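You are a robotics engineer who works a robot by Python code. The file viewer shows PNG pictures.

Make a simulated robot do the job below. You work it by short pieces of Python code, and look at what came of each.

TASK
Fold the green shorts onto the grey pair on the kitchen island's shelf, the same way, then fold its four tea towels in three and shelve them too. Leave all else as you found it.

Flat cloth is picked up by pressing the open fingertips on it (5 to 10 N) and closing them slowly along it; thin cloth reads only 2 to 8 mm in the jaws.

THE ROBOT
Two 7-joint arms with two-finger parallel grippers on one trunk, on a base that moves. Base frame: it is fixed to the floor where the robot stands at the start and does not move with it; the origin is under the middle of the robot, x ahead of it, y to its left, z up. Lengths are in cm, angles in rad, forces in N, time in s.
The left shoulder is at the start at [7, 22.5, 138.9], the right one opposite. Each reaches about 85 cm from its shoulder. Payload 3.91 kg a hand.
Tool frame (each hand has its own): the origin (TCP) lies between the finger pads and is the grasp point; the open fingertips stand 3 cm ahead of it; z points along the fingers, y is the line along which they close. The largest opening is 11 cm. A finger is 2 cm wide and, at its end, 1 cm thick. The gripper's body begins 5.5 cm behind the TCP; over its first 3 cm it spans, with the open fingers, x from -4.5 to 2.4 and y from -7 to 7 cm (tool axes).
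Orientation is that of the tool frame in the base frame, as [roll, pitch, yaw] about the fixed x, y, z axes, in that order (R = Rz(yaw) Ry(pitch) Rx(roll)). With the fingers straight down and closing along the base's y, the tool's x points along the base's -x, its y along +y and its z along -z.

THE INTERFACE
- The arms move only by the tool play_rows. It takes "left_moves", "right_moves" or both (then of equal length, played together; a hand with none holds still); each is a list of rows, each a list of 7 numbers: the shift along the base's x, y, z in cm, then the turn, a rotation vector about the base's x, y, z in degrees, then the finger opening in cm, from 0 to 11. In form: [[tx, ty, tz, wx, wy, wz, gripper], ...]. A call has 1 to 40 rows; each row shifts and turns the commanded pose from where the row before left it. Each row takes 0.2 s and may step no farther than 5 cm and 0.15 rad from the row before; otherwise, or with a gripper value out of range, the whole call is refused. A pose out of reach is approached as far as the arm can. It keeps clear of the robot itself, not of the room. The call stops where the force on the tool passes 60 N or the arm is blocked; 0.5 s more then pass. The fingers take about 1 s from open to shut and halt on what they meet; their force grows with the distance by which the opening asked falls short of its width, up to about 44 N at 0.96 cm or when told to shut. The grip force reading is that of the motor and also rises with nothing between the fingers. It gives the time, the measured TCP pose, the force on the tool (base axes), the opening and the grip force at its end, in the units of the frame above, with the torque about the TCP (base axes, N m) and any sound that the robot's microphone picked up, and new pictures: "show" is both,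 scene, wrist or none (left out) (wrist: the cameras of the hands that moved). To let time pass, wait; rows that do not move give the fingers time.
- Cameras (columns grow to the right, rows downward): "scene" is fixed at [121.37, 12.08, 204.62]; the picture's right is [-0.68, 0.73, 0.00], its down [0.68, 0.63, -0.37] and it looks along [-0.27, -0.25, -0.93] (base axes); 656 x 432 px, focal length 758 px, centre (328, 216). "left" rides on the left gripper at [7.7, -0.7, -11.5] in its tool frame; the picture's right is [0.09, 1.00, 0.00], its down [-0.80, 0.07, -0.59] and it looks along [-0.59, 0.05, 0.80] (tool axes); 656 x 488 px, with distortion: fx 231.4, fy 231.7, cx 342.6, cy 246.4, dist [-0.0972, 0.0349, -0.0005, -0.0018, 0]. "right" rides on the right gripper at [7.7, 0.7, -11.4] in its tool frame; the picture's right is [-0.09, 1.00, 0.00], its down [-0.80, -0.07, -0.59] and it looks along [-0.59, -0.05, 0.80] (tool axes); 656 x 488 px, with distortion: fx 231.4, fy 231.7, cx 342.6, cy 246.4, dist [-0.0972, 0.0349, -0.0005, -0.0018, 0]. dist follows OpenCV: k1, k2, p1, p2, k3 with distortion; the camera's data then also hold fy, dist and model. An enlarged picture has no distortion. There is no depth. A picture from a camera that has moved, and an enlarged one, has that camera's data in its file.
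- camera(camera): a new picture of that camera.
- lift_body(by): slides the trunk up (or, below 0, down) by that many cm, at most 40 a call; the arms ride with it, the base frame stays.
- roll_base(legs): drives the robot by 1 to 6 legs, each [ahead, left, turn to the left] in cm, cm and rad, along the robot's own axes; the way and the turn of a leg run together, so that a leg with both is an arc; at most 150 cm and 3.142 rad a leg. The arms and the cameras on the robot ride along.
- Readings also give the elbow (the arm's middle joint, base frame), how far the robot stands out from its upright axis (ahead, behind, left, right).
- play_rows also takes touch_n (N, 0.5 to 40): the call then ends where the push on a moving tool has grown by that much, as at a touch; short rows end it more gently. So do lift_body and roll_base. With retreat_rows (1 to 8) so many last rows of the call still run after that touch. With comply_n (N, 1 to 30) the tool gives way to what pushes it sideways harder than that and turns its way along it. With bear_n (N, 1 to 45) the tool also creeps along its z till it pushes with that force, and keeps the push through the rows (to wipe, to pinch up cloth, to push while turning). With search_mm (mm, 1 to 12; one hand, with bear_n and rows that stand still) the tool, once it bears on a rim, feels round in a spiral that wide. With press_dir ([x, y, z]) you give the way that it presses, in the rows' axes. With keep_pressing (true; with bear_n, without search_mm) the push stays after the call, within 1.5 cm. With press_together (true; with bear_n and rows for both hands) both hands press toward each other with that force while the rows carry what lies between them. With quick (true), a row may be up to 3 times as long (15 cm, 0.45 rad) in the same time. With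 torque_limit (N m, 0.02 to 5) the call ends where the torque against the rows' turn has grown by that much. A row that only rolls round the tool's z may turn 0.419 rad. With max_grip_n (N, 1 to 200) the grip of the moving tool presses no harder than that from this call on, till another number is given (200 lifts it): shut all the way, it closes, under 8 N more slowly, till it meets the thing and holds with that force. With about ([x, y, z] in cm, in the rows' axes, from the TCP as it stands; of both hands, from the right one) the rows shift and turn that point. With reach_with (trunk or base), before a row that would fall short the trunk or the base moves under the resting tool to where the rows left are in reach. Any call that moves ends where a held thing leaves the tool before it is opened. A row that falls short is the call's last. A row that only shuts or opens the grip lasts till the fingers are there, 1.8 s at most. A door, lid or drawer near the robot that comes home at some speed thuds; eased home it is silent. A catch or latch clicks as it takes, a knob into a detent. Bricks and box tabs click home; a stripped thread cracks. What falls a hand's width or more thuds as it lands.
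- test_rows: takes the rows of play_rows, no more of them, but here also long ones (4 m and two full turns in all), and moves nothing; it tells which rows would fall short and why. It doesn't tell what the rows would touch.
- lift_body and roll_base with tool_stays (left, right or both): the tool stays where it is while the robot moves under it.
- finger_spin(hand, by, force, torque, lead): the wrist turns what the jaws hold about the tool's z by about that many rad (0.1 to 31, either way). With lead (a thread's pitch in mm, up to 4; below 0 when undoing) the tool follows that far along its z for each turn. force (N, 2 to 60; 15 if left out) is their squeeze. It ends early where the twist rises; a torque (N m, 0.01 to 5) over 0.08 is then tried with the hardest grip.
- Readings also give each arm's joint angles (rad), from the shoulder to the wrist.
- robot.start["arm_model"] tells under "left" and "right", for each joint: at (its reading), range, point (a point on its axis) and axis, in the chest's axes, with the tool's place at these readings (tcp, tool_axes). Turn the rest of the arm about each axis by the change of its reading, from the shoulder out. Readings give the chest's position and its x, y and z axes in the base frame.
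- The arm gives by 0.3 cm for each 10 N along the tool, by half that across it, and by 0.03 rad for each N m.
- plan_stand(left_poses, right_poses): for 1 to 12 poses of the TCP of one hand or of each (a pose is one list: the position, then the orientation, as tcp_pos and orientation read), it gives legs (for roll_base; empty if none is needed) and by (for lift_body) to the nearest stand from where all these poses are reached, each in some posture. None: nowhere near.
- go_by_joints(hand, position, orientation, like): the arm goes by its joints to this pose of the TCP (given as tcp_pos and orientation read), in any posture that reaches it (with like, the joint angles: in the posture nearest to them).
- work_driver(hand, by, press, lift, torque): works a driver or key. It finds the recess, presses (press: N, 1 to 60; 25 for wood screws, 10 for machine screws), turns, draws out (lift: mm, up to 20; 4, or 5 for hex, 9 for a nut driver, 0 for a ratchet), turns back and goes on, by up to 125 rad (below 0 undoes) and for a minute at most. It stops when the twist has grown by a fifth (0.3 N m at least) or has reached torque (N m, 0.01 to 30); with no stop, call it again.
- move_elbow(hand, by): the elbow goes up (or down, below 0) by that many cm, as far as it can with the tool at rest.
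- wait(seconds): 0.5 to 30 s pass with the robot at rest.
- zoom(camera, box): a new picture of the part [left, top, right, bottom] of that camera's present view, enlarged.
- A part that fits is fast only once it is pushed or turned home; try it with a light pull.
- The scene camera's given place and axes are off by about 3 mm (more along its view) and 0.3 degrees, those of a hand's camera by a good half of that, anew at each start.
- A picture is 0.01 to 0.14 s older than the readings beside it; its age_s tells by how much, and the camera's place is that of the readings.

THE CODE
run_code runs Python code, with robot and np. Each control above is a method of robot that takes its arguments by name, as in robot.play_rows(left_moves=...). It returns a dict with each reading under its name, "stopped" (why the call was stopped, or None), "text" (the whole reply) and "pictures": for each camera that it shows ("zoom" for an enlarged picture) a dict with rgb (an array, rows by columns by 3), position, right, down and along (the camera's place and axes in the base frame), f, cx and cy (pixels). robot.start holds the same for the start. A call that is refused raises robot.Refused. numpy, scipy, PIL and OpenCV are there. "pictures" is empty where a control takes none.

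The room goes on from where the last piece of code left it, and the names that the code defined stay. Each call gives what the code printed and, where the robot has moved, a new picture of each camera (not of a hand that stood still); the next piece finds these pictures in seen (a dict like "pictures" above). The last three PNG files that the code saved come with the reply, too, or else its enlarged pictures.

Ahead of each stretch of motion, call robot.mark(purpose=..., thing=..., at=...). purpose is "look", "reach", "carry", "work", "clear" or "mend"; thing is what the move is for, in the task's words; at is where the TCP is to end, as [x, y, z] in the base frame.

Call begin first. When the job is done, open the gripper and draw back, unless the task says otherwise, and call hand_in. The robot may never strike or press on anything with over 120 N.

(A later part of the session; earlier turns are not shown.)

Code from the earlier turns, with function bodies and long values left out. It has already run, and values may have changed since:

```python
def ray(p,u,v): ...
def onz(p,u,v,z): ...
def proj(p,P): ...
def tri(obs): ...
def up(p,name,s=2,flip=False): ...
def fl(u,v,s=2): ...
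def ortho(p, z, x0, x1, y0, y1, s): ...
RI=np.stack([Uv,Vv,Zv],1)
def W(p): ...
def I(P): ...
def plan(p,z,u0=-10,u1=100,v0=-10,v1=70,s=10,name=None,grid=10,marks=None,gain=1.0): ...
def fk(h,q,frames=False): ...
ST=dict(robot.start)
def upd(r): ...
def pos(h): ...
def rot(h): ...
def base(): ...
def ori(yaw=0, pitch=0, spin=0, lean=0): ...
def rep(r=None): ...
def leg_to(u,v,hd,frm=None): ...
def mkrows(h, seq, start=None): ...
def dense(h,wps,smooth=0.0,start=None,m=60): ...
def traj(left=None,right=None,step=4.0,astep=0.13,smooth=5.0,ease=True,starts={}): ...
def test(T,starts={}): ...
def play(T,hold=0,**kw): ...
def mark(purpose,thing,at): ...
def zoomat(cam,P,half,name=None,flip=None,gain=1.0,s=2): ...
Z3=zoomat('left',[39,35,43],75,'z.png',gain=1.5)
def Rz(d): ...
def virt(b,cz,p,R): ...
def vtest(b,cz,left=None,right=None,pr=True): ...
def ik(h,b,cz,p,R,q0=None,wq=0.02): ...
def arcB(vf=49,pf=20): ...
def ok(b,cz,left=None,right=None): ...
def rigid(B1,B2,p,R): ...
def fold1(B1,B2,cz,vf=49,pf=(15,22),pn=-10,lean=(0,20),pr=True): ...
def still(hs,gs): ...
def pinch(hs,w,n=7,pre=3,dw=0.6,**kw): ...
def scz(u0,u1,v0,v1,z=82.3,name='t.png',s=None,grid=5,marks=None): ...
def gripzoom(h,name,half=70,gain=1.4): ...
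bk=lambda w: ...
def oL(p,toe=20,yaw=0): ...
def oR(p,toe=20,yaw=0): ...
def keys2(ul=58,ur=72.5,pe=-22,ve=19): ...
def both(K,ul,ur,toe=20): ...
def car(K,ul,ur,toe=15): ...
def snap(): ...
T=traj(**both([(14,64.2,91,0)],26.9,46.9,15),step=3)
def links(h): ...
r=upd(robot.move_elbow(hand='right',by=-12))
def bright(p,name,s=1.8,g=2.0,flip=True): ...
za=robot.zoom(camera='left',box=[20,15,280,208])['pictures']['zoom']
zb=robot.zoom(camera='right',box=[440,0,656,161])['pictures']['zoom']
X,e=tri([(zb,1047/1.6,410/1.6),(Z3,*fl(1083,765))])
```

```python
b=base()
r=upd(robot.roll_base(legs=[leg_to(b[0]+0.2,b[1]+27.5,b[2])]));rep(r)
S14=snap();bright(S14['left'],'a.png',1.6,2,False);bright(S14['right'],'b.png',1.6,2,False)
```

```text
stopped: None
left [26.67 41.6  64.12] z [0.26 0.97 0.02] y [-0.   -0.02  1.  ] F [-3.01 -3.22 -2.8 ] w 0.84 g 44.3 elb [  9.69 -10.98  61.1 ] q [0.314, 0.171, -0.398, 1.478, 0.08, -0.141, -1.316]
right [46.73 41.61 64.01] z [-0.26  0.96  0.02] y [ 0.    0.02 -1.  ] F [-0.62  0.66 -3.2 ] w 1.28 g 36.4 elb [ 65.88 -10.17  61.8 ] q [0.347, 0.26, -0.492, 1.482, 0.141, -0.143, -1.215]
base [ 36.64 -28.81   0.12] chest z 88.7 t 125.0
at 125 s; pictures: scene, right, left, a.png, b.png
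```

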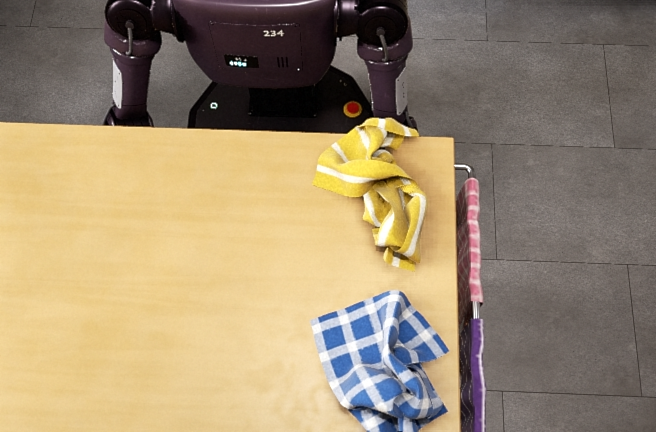

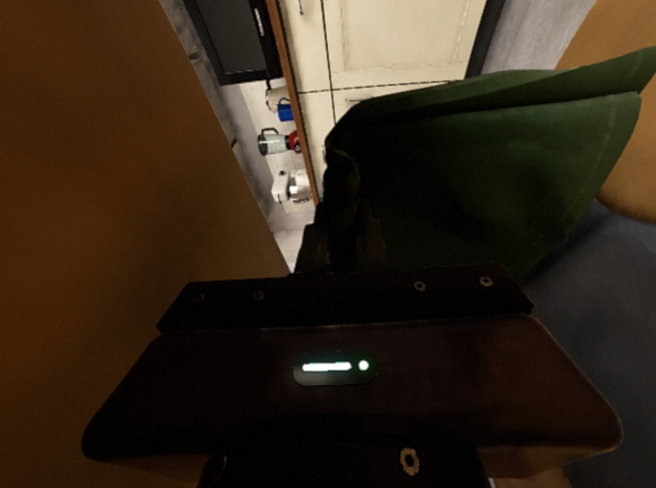

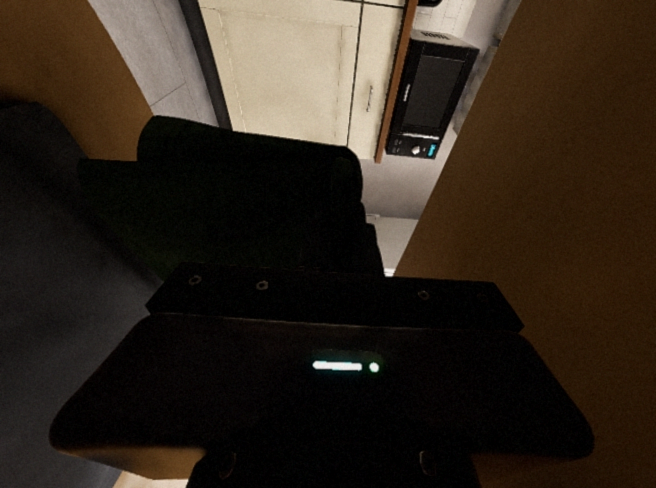

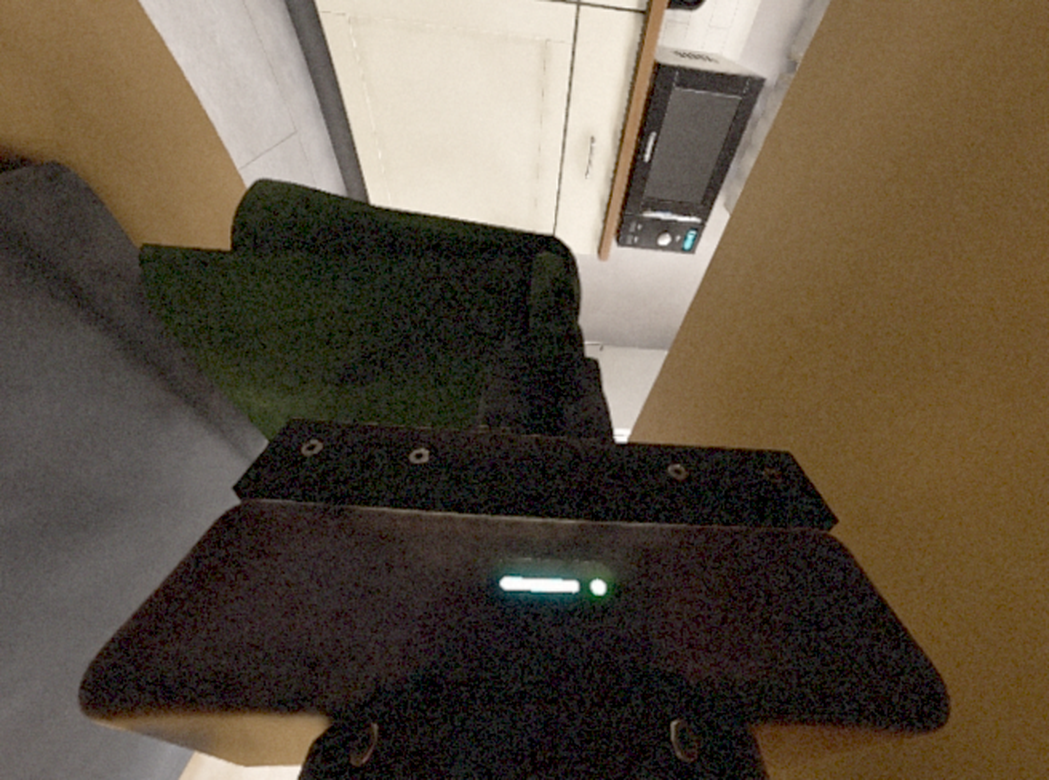

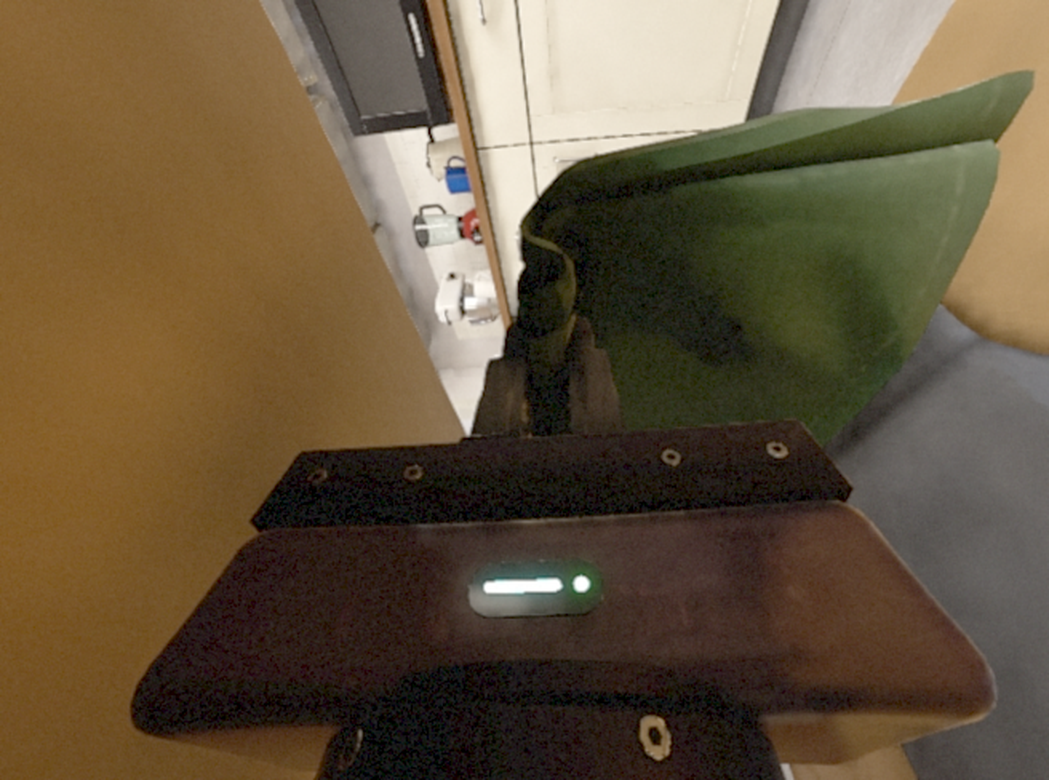

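```python
def both2(K,ul,ur,toe=15,dv=0):
    return dict(left=[([ul,v+dv*k,z],oL(p,toe),g) for v,z,p,g,k in K],right=[([ur,v-dv*k,z],oR(p,toe),g) for v,z,p,g,k in K])
K=[(38.8,61.7,84,0,0),(31.5,56.5,74,0,.5)]
T=traj(**both2(K,26.9,46.9,15,.5),step=2);r=test(T)
if 'every' in r['text']:
    r=play(T);rep(r);print(links('left'))
    S15=snap();bright(S15['left'],'a.png',1.6,2,False);bright(S15['right'],'b.png',1.6,2,False)
```

```text
TEST every row is in reach
stopped: None
left [26.97 31.64 56.53] z [ 0.26  0.93 -0.26] y [-0.    0.27  0.96] F [-2.03 -3.   -1.7 ] w 0.83 g 44.5 elb [  7.57 -19.16  59.5 ] q [0.031, 0.244, -0.414, 1.752, 0.08, -0.394, -1.264]
right [46.9  31.18 56.56] z [-0.26  0.93 -0.27] y [ 0.   -0.28 -0.96] F [-2.58  0.36 -1.  ] w 1.04 g 44.0 elb [ 68.72 -18.39  60.5 ] q [0.058, 0.36, -0.496, 1.778, 0.14, -0.414, -1.159]
base [ 36.64 -28.82   0.12] chest z 88.7 t 129.4
[[ 13.96 -22.1   88.7 ]
 [  7.5  -19.38  59.47]
 [ 19.28   6.63  60.59]
 [ 21.93  13.58  61.53]
 [ 26.88  31.26  56.7 ]]
at 129 s; pictures: scene, right, left, a.png, b.png
```

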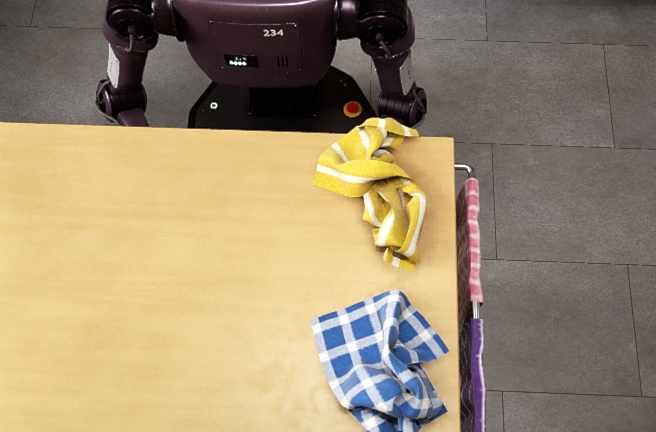

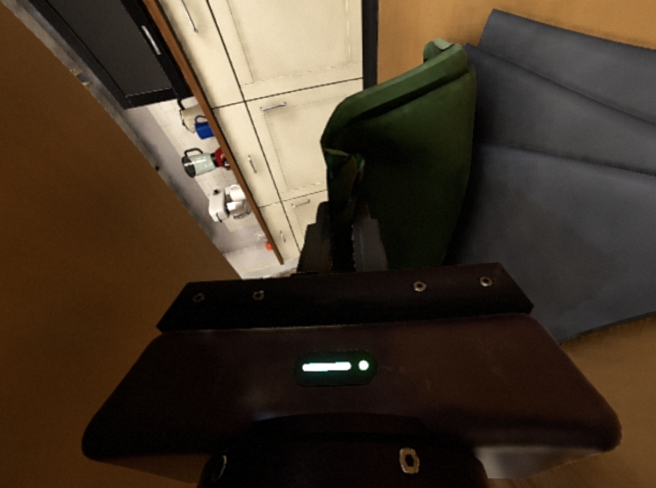

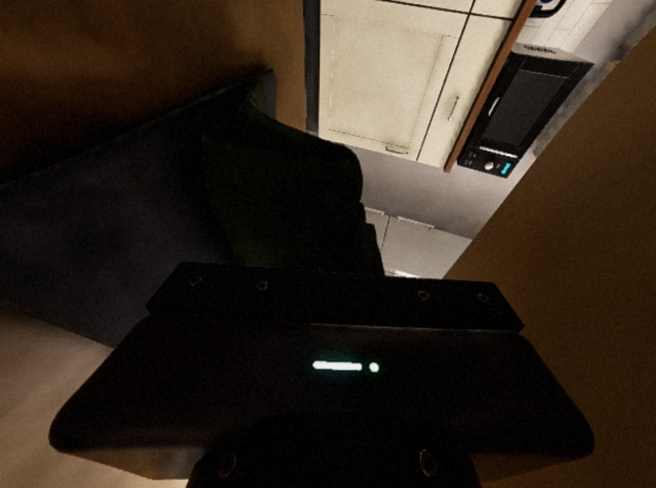

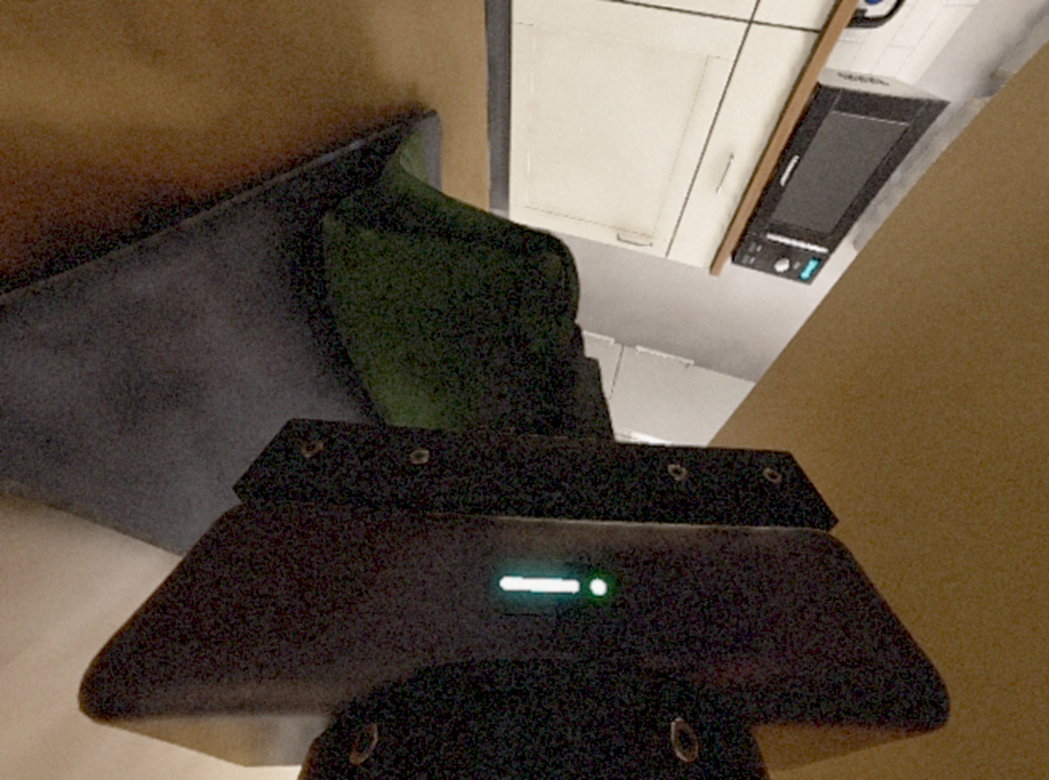

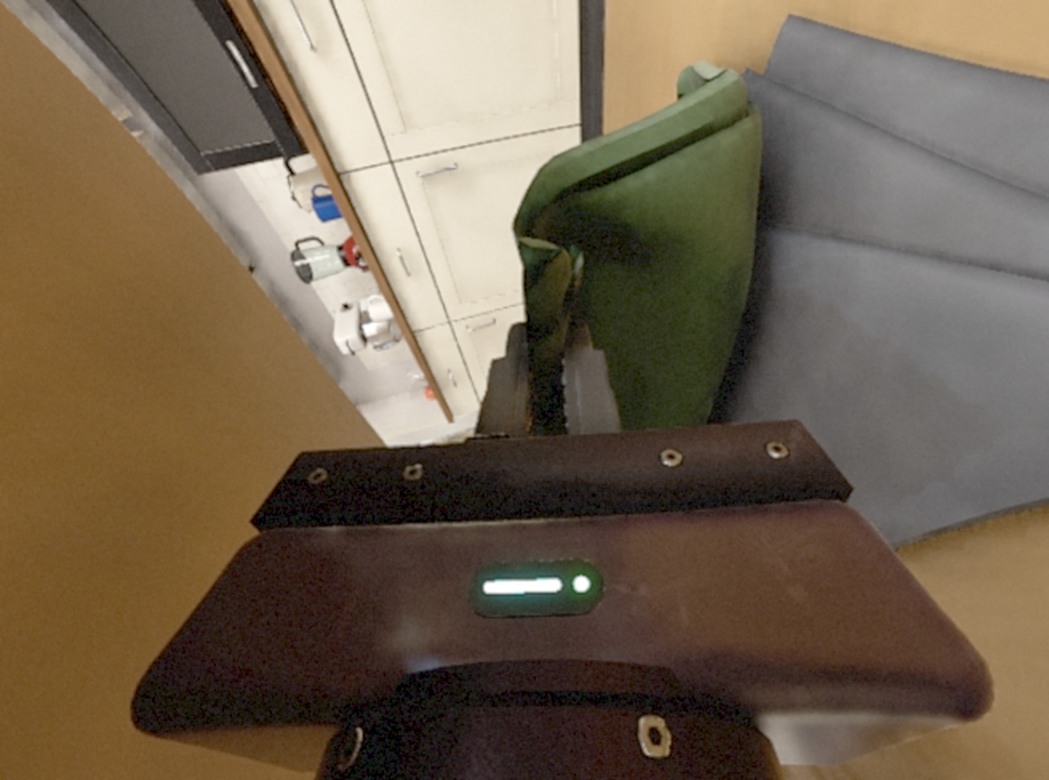

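```python
K=[(26.5,51.5,66,0,.8),(24.3,47.3,60,0,1)]
T=traj(**both2(K,26.9,46.9,15,.6),step=2);r=test(T)
if 'every' in r['text']:
    r=play(T);rep(r)
    S15=snap();bright(S15['left'],'a.png',1.6,2,False);bright(S15['right'],'b.png',1.6,2,False)
```

```text
TEST every row is in reach
stopped: None
left [26.84 24.9  47.41] z [ 0.26  0.84 -0.48] y [-0.    0.5   0.87] F [ 1.07 -2.75  1.5 ] w 0.83 g 43.8 elb [  7.09 -23.88  59.5 ] q [-0.127, 0.264, -0.415, 1.77, 0.047, -0.489, -1.21]
right [46.87 23.67 47.31] z [-0.26  0.84 -0.48] y [-0.   -0.5  -0.87] F [-2.2   0.04  0.2 ] w 1.03 g 43.5 elb [ 69.48 -23.51  60.5 ] q [-0.124, 0.386, -0.503, 1.806, 0.112, -0.482, -1.103]
base [ 36.64 -28.82   0.12] chest z 88.66 t 131.2
at 131 s; pictures: scene, right, left, a.png, b.png
```

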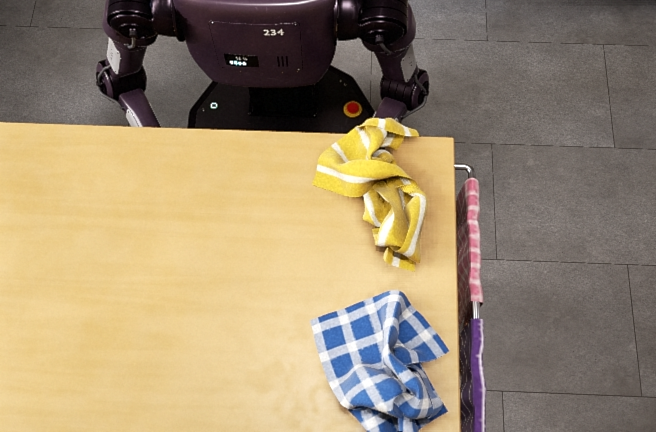

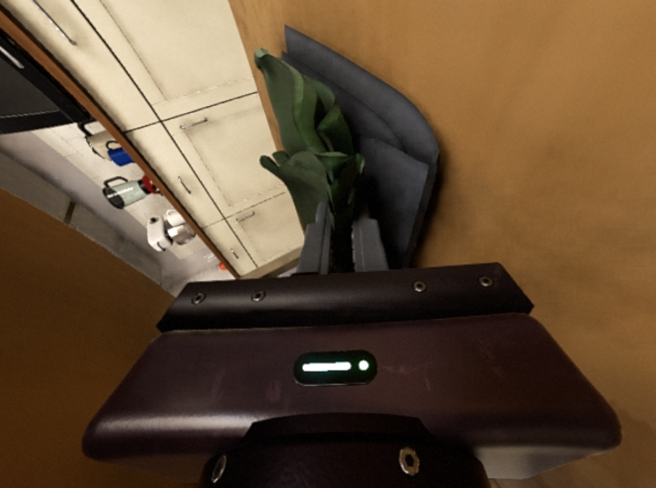

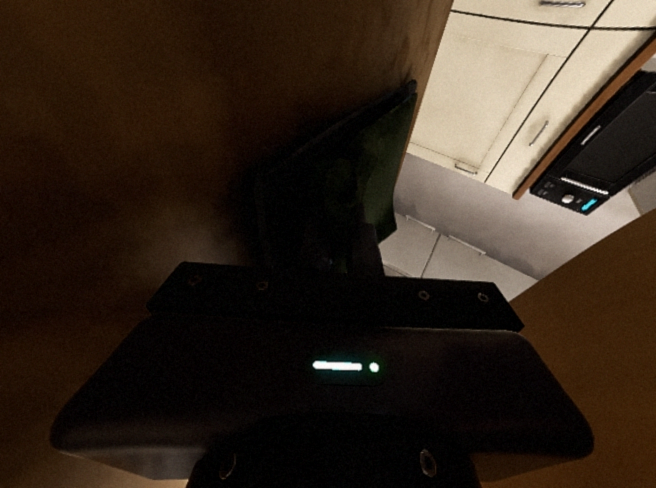

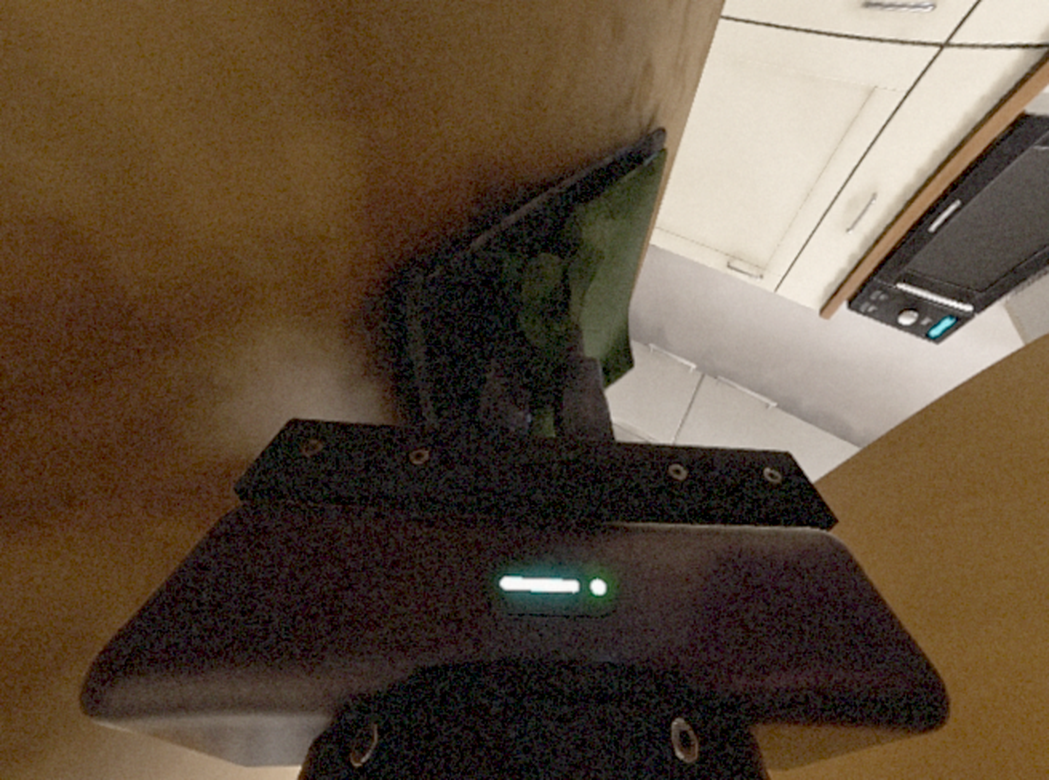

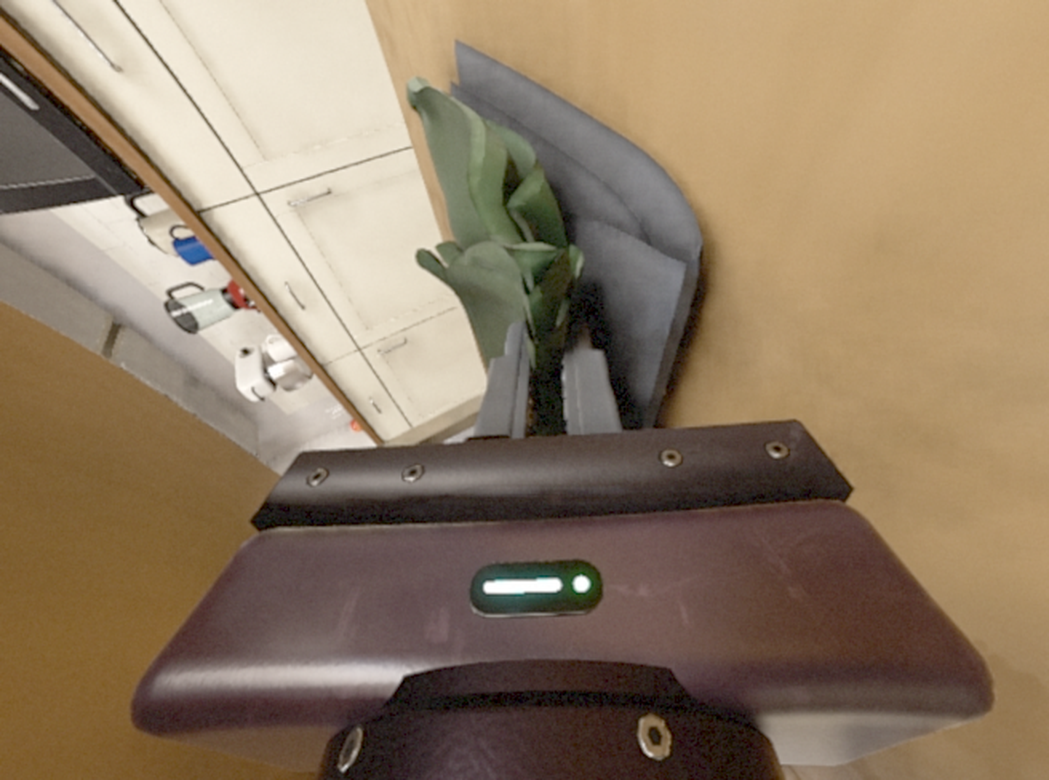

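```python
mark('clear','green shorts',[24,4,60])
T=traj(**both2([(24.3,48.0,60,3.6,1)],26.9,46.9,15,.6),step=2)
T={h:s+[s[-1]]*2 for h,s in T.items()}
T2=traj(**both2([(16.5,48.2,60,3.6,1),(9,60,62,5,0)],26.9,46.9,15,.6),step=3,smooth=3,starts={h:T[h][-1] for h in T})
T={h:T[h]+T2[h] for h in T};r=test(T)
if 'every' in r['text']:
    r=play(T);rep(r)
    S16=snap()
    za=zoomat('left',[38,35,45],130);zb=zoomat('right',[38,35,45],130)
    plan(za,45,12,64,12,60,18,name='a.png',grid=5,gain=2);plan(zb,45,12,64,12,60,18,name='b.png',grid=5,gain=1.8)
    up({'rgb':np.rot90((255*(zb['rgb']/255.)**(1/1.6)).astype(np.uint8),-1)},'c.png',1.6)
```

```text
TEST every row is in reach
stopped: None
left [26.97  9.08 59.88] z [ 0.26  0.85 -0.47] y [0.01 0.48 0.88] F [-1.83 -2.91 -0.2 ] w 4.91 g 0.2 elb [ -9.43 -16.74  70.7 ] q [0.274, 0.96, -1.471, 2.44, 1.042, -0.775, -1.169]
right [46.94  9.08 60.01] z [-0.26  0.85 -0.46] y [ 0.   -0.48 -0.88] F [-0.79  0.15 -0.6 ] w 4.92 g 0.0 elb [ 83.31 -18.1   71.3 ] q [0.187, 1.002, -1.379, 2.456, 0.981, -0.744, -1.138]
base [ 36.64 -28.82   0.12] chest z 88.71 t 138.3
at 138 s; pictures: scene, right, left, a.png, b.png, c.png
```

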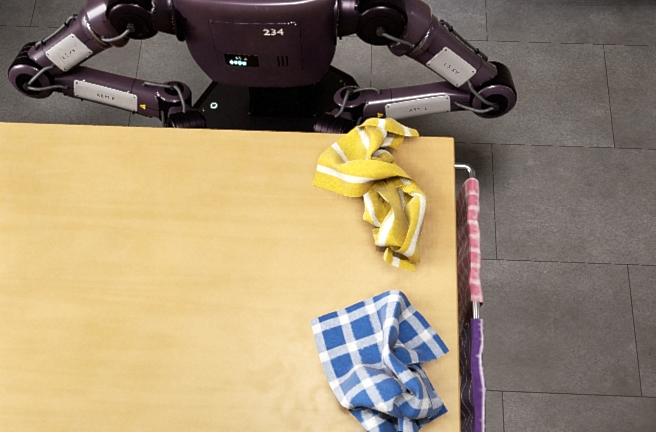

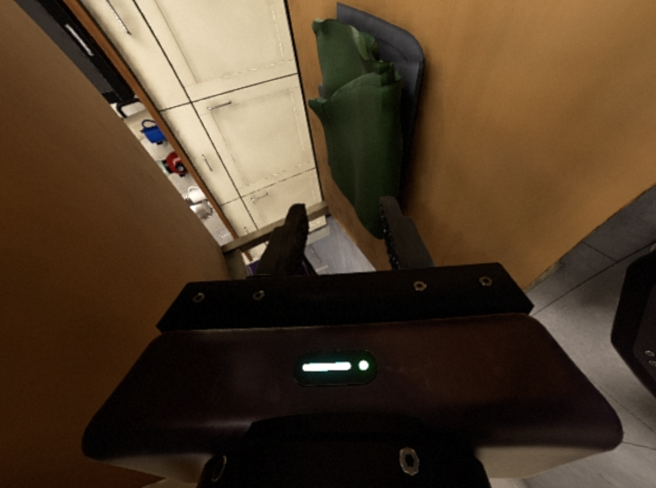

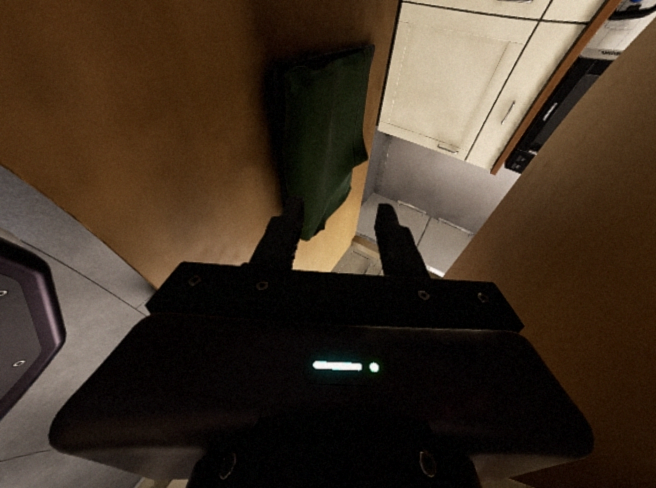

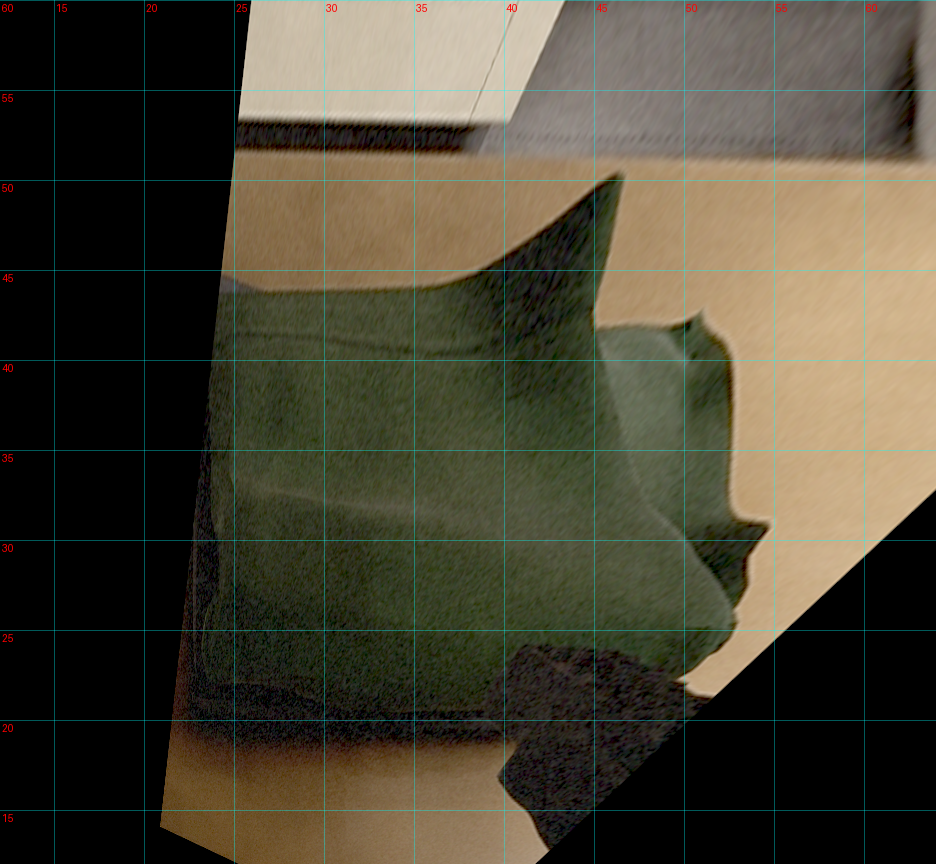

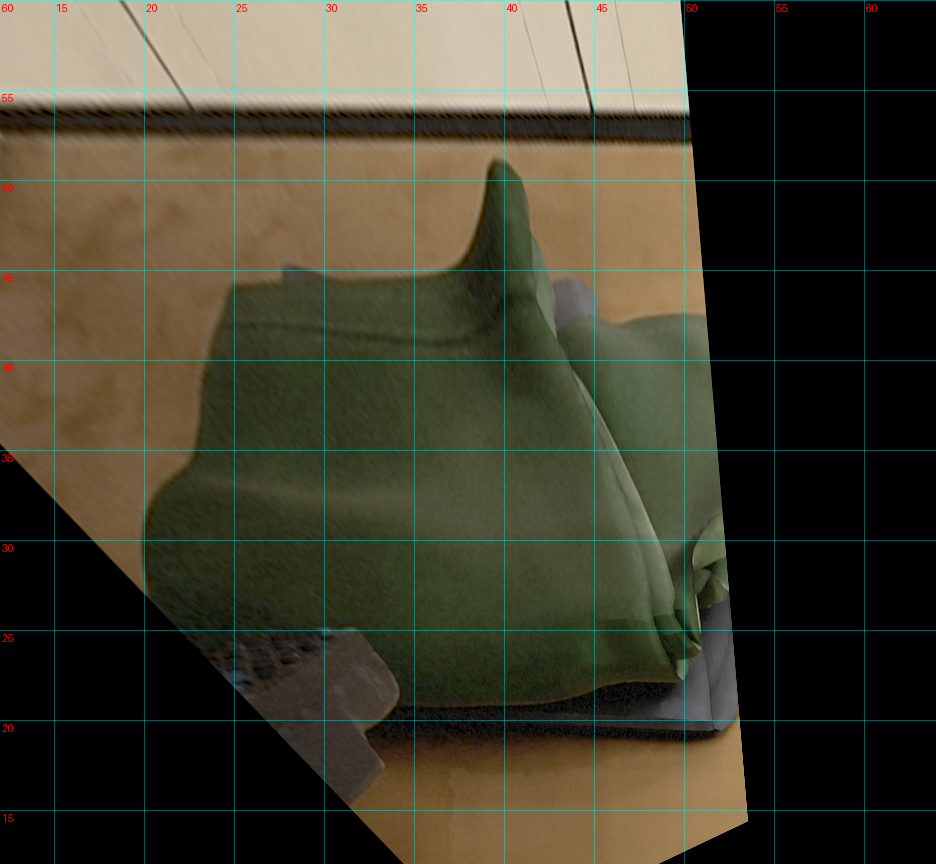

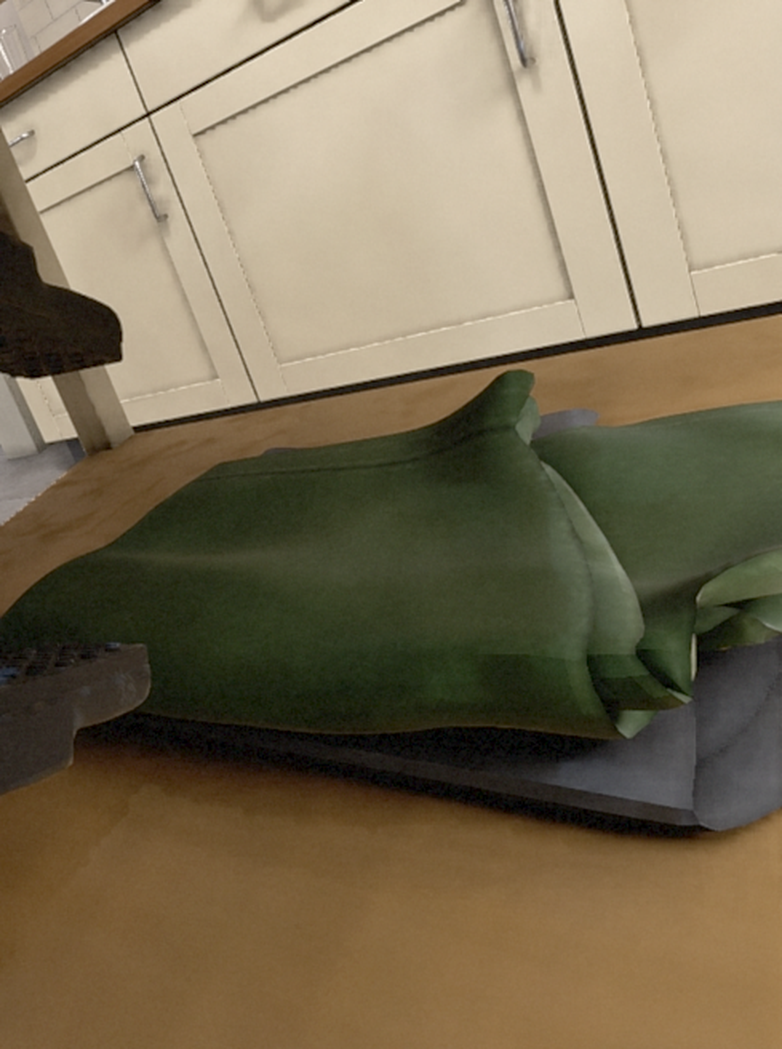

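```python
def tri2(pa,A,pb,B,z):
    ua=proj(pa,W([*A,z]))[0];ub=proj(pb,W([*B,z]))[0]
    X,e=tri([(pa,*ua),(pb,*ub)]);return I(X),e
print('waist corner',tri2(za,(46.5,50.3),zb,(39.6,51.2),45))
print('fold right',tri2(za,(52.8,25.3),zb,(50.8,24.2),45))
print('notch',tri2(za,(54.6,30.8),zb,(51.5,30.5),45))
print('waist L',tri2(za,(24.3,44),zb,(25,44.2),45))
def avgzoom(cam,P,half,n=4):
    zs=[zoomat(cam,P,half) for i in range(n)];z=dict(zs[0]);z['rgb']=np.mean([q['rgb'] for q in zs],0).astype(np.uint8);return z
za=avgzoom('left',[33,30,45],110)
up({'rgb':np.rot90((255*np.clip(za['rgb']/120.,0,1)**(1/1.6)).astype(np.uint8),1)},'a.png',1.6)
zb=avgzoom('right',[46,30,45],100)
up({'rgb':np.rot90((255*np.clip(zb['rgb']/180.,0,1)**(1/1.5)).astype(np.uint8),-1)},'b.png',1.6)
```

```text
waist corner (array([42.31, 43.45, 47.73]), [0.14, 0.14])
fold right (array([50.95, 23.85, 45.7 ]), [0.33, 0.33])
notch (array([51.88, 28.62, 46.27]), [0.07, 0.07])
waist L (array([24.46, 44.91, 44.65]), [0.04, 0.04])
at 138 s; pictures: a.png, b.png
```

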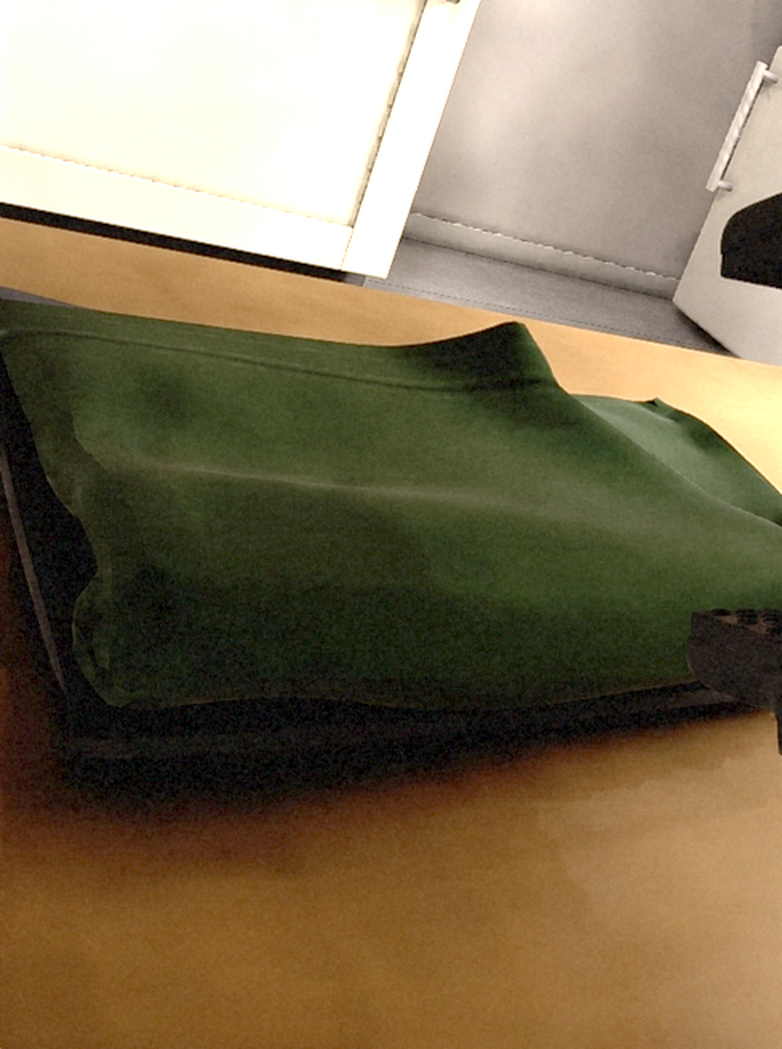

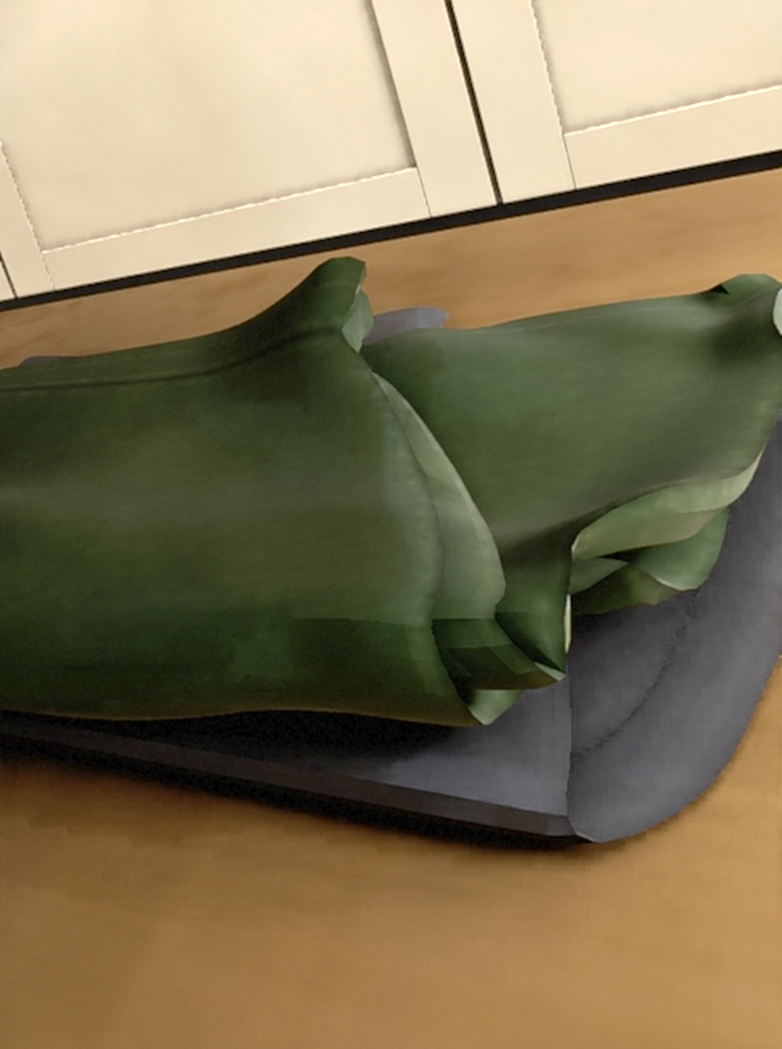

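```python
def scavg(box,n=3):
    zs=[robot.zoom(camera='scene',box=box)['pictures']['zoom'] for i in range(n)];z=dict(zs[0]);z['rgb']=np.mean([q['rgb'] for q in zs],0).astype(np.uint8);return z
Zy1=scavg([305,110,445,202]);Zy2=scavg([325,185,465,277]);Zb=scavg([270,282,498,432])
up(Zy1,'a.png',2);up(Zy2,'b.png',2);up(Zb,'c.png',2)
```

```text
at 138 s; pictures: a.png, b.png, c.png
```

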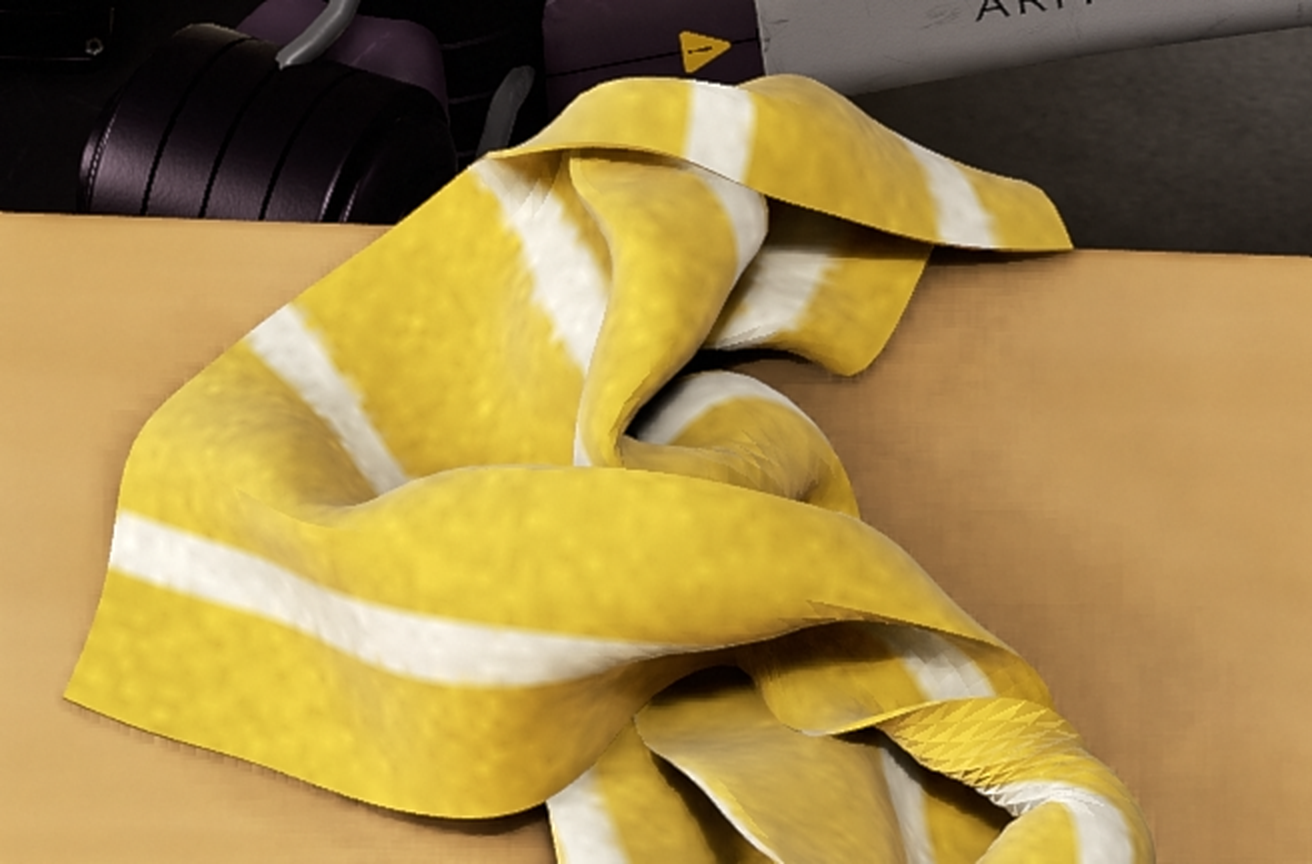

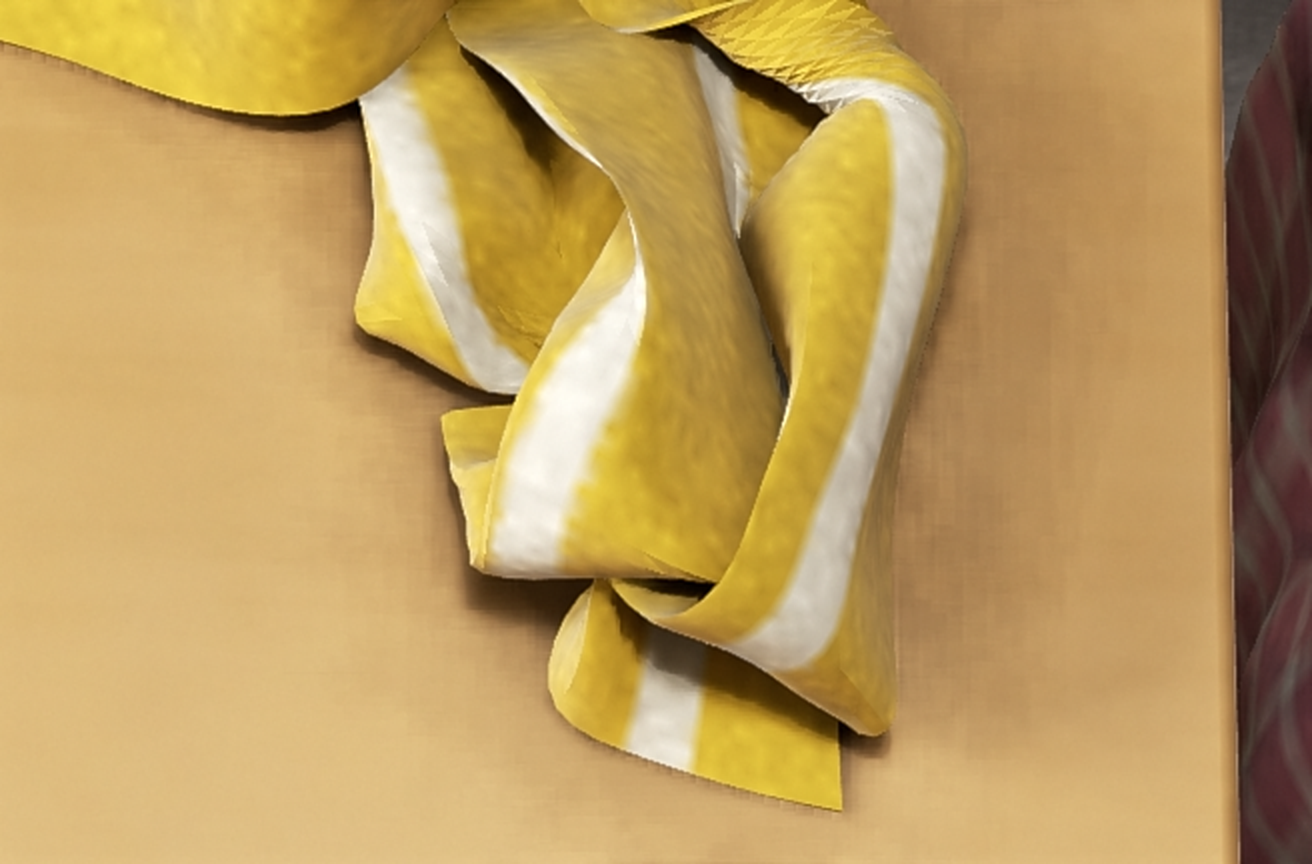

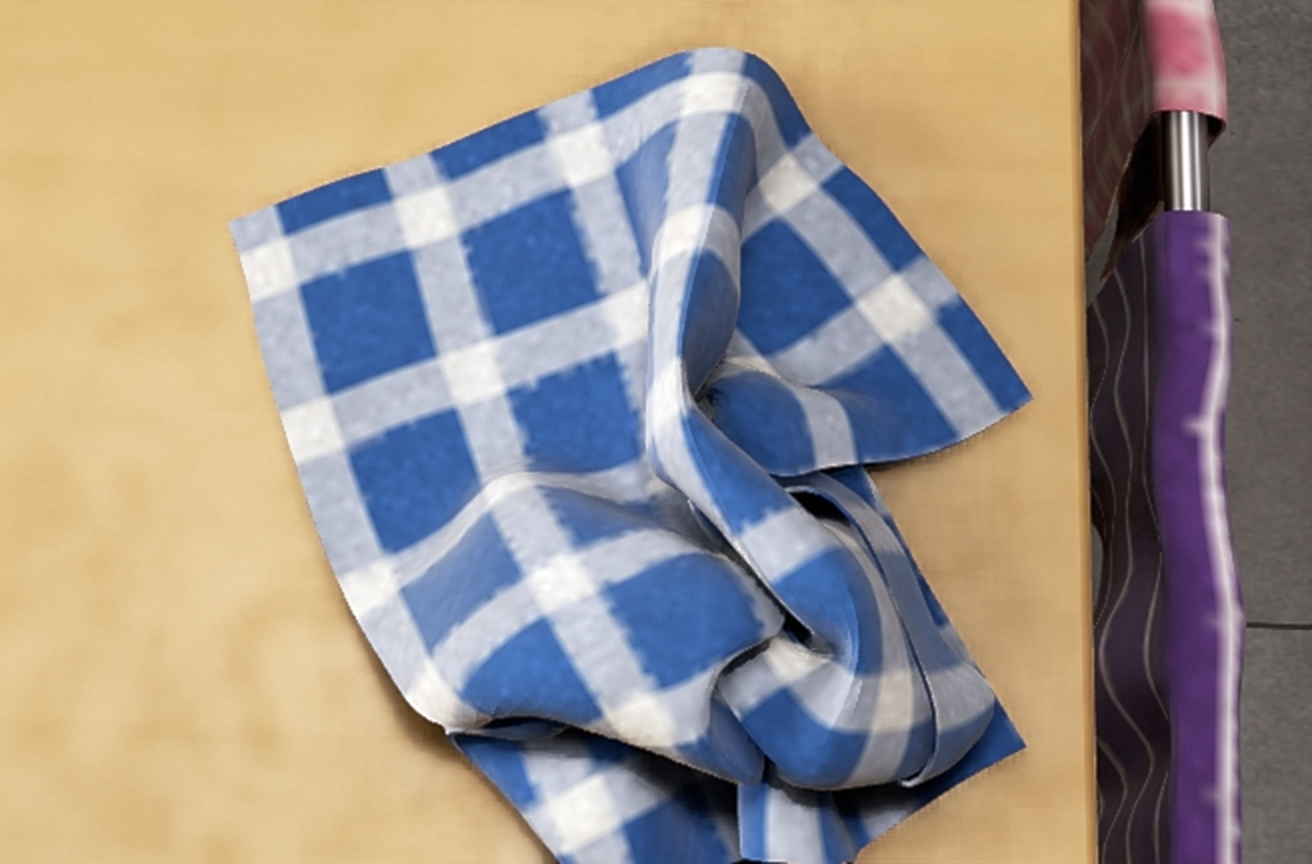

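```python
mark('reach','yellow tea towel',[8,-9,100])
b=base();m=(b[0]-3,-41,0)
r=upd(robot.roll_base(legs=[leg_to(*m),leg_to(19,-48,0,frm=m)]));rep(r)
r=upd(robot.lift_body(by=40));rep(r)
S17=snap()
za=zoomat('left',[12,2,84],120,'a.png',flip=False,s=1.7);zb=zoomat('right',[15,4,84],120,'b.png',flip=False,s=1.7)
```

```text
stopped: None
left [  9.32 -10.1   59.93] z [ 0.26  0.85 -0.47] y [0.01 0.48 0.88] F [-0.83 -2.97  0.2 ] w 4.91 g 0.0 elb [-27.15 -35.79  70.6 ] q [0.274, 0.96, -1.473, 2.44, 1.044, -0.775, -1.173]
right [ 29.28 -10.19  60.01] z [-0.26  0.85 -0.46] y [ 0.   -0.48 -0.88] F [-1.31 -1.38 -0.5 ] w 4.92 g 0.0 elb [ 65.47 -37.44  71.2 ] q [0.183, 1.0, -1.382, 2.456, 0.988, -0.738, -1.147]
base [ 19.02 -47.9   -0.16] chest z 88.71 t 140.9
stopped: the arm was blocked (arm near the robot's body); the commanded pose is now the measured one
left [  9.27 -10.1   63.59] z [ 0.26  0.85 -0.47] y [0.01 0.48 0.88] F [-2.47 -2.89 -1.2 ] w 4.91 g 0.0 elb [-27.23 -35.73  74.1 ] q [0.279, 0.962, -1.475, 2.449, 1.049, -0.782, -1.178]
right [ 29.29 -10.21  63.7 ] z [-0.26  0.85 -0.46] y [ 0.   -0.47 -0.88] F [-1.38 -0.53 -1.1 ] w 4.92 g 0.0 elb [ 65.55 -37.51  74.7 ] q [0.183, 1.002, -1.377, 2.464, 0.99, -0.744, -1.152]
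base [ 18.98 -47.91  -0.16] chest z 92.09 t 142.3
at 142 s; pictures: scene, right, left, a.png, b.png
```

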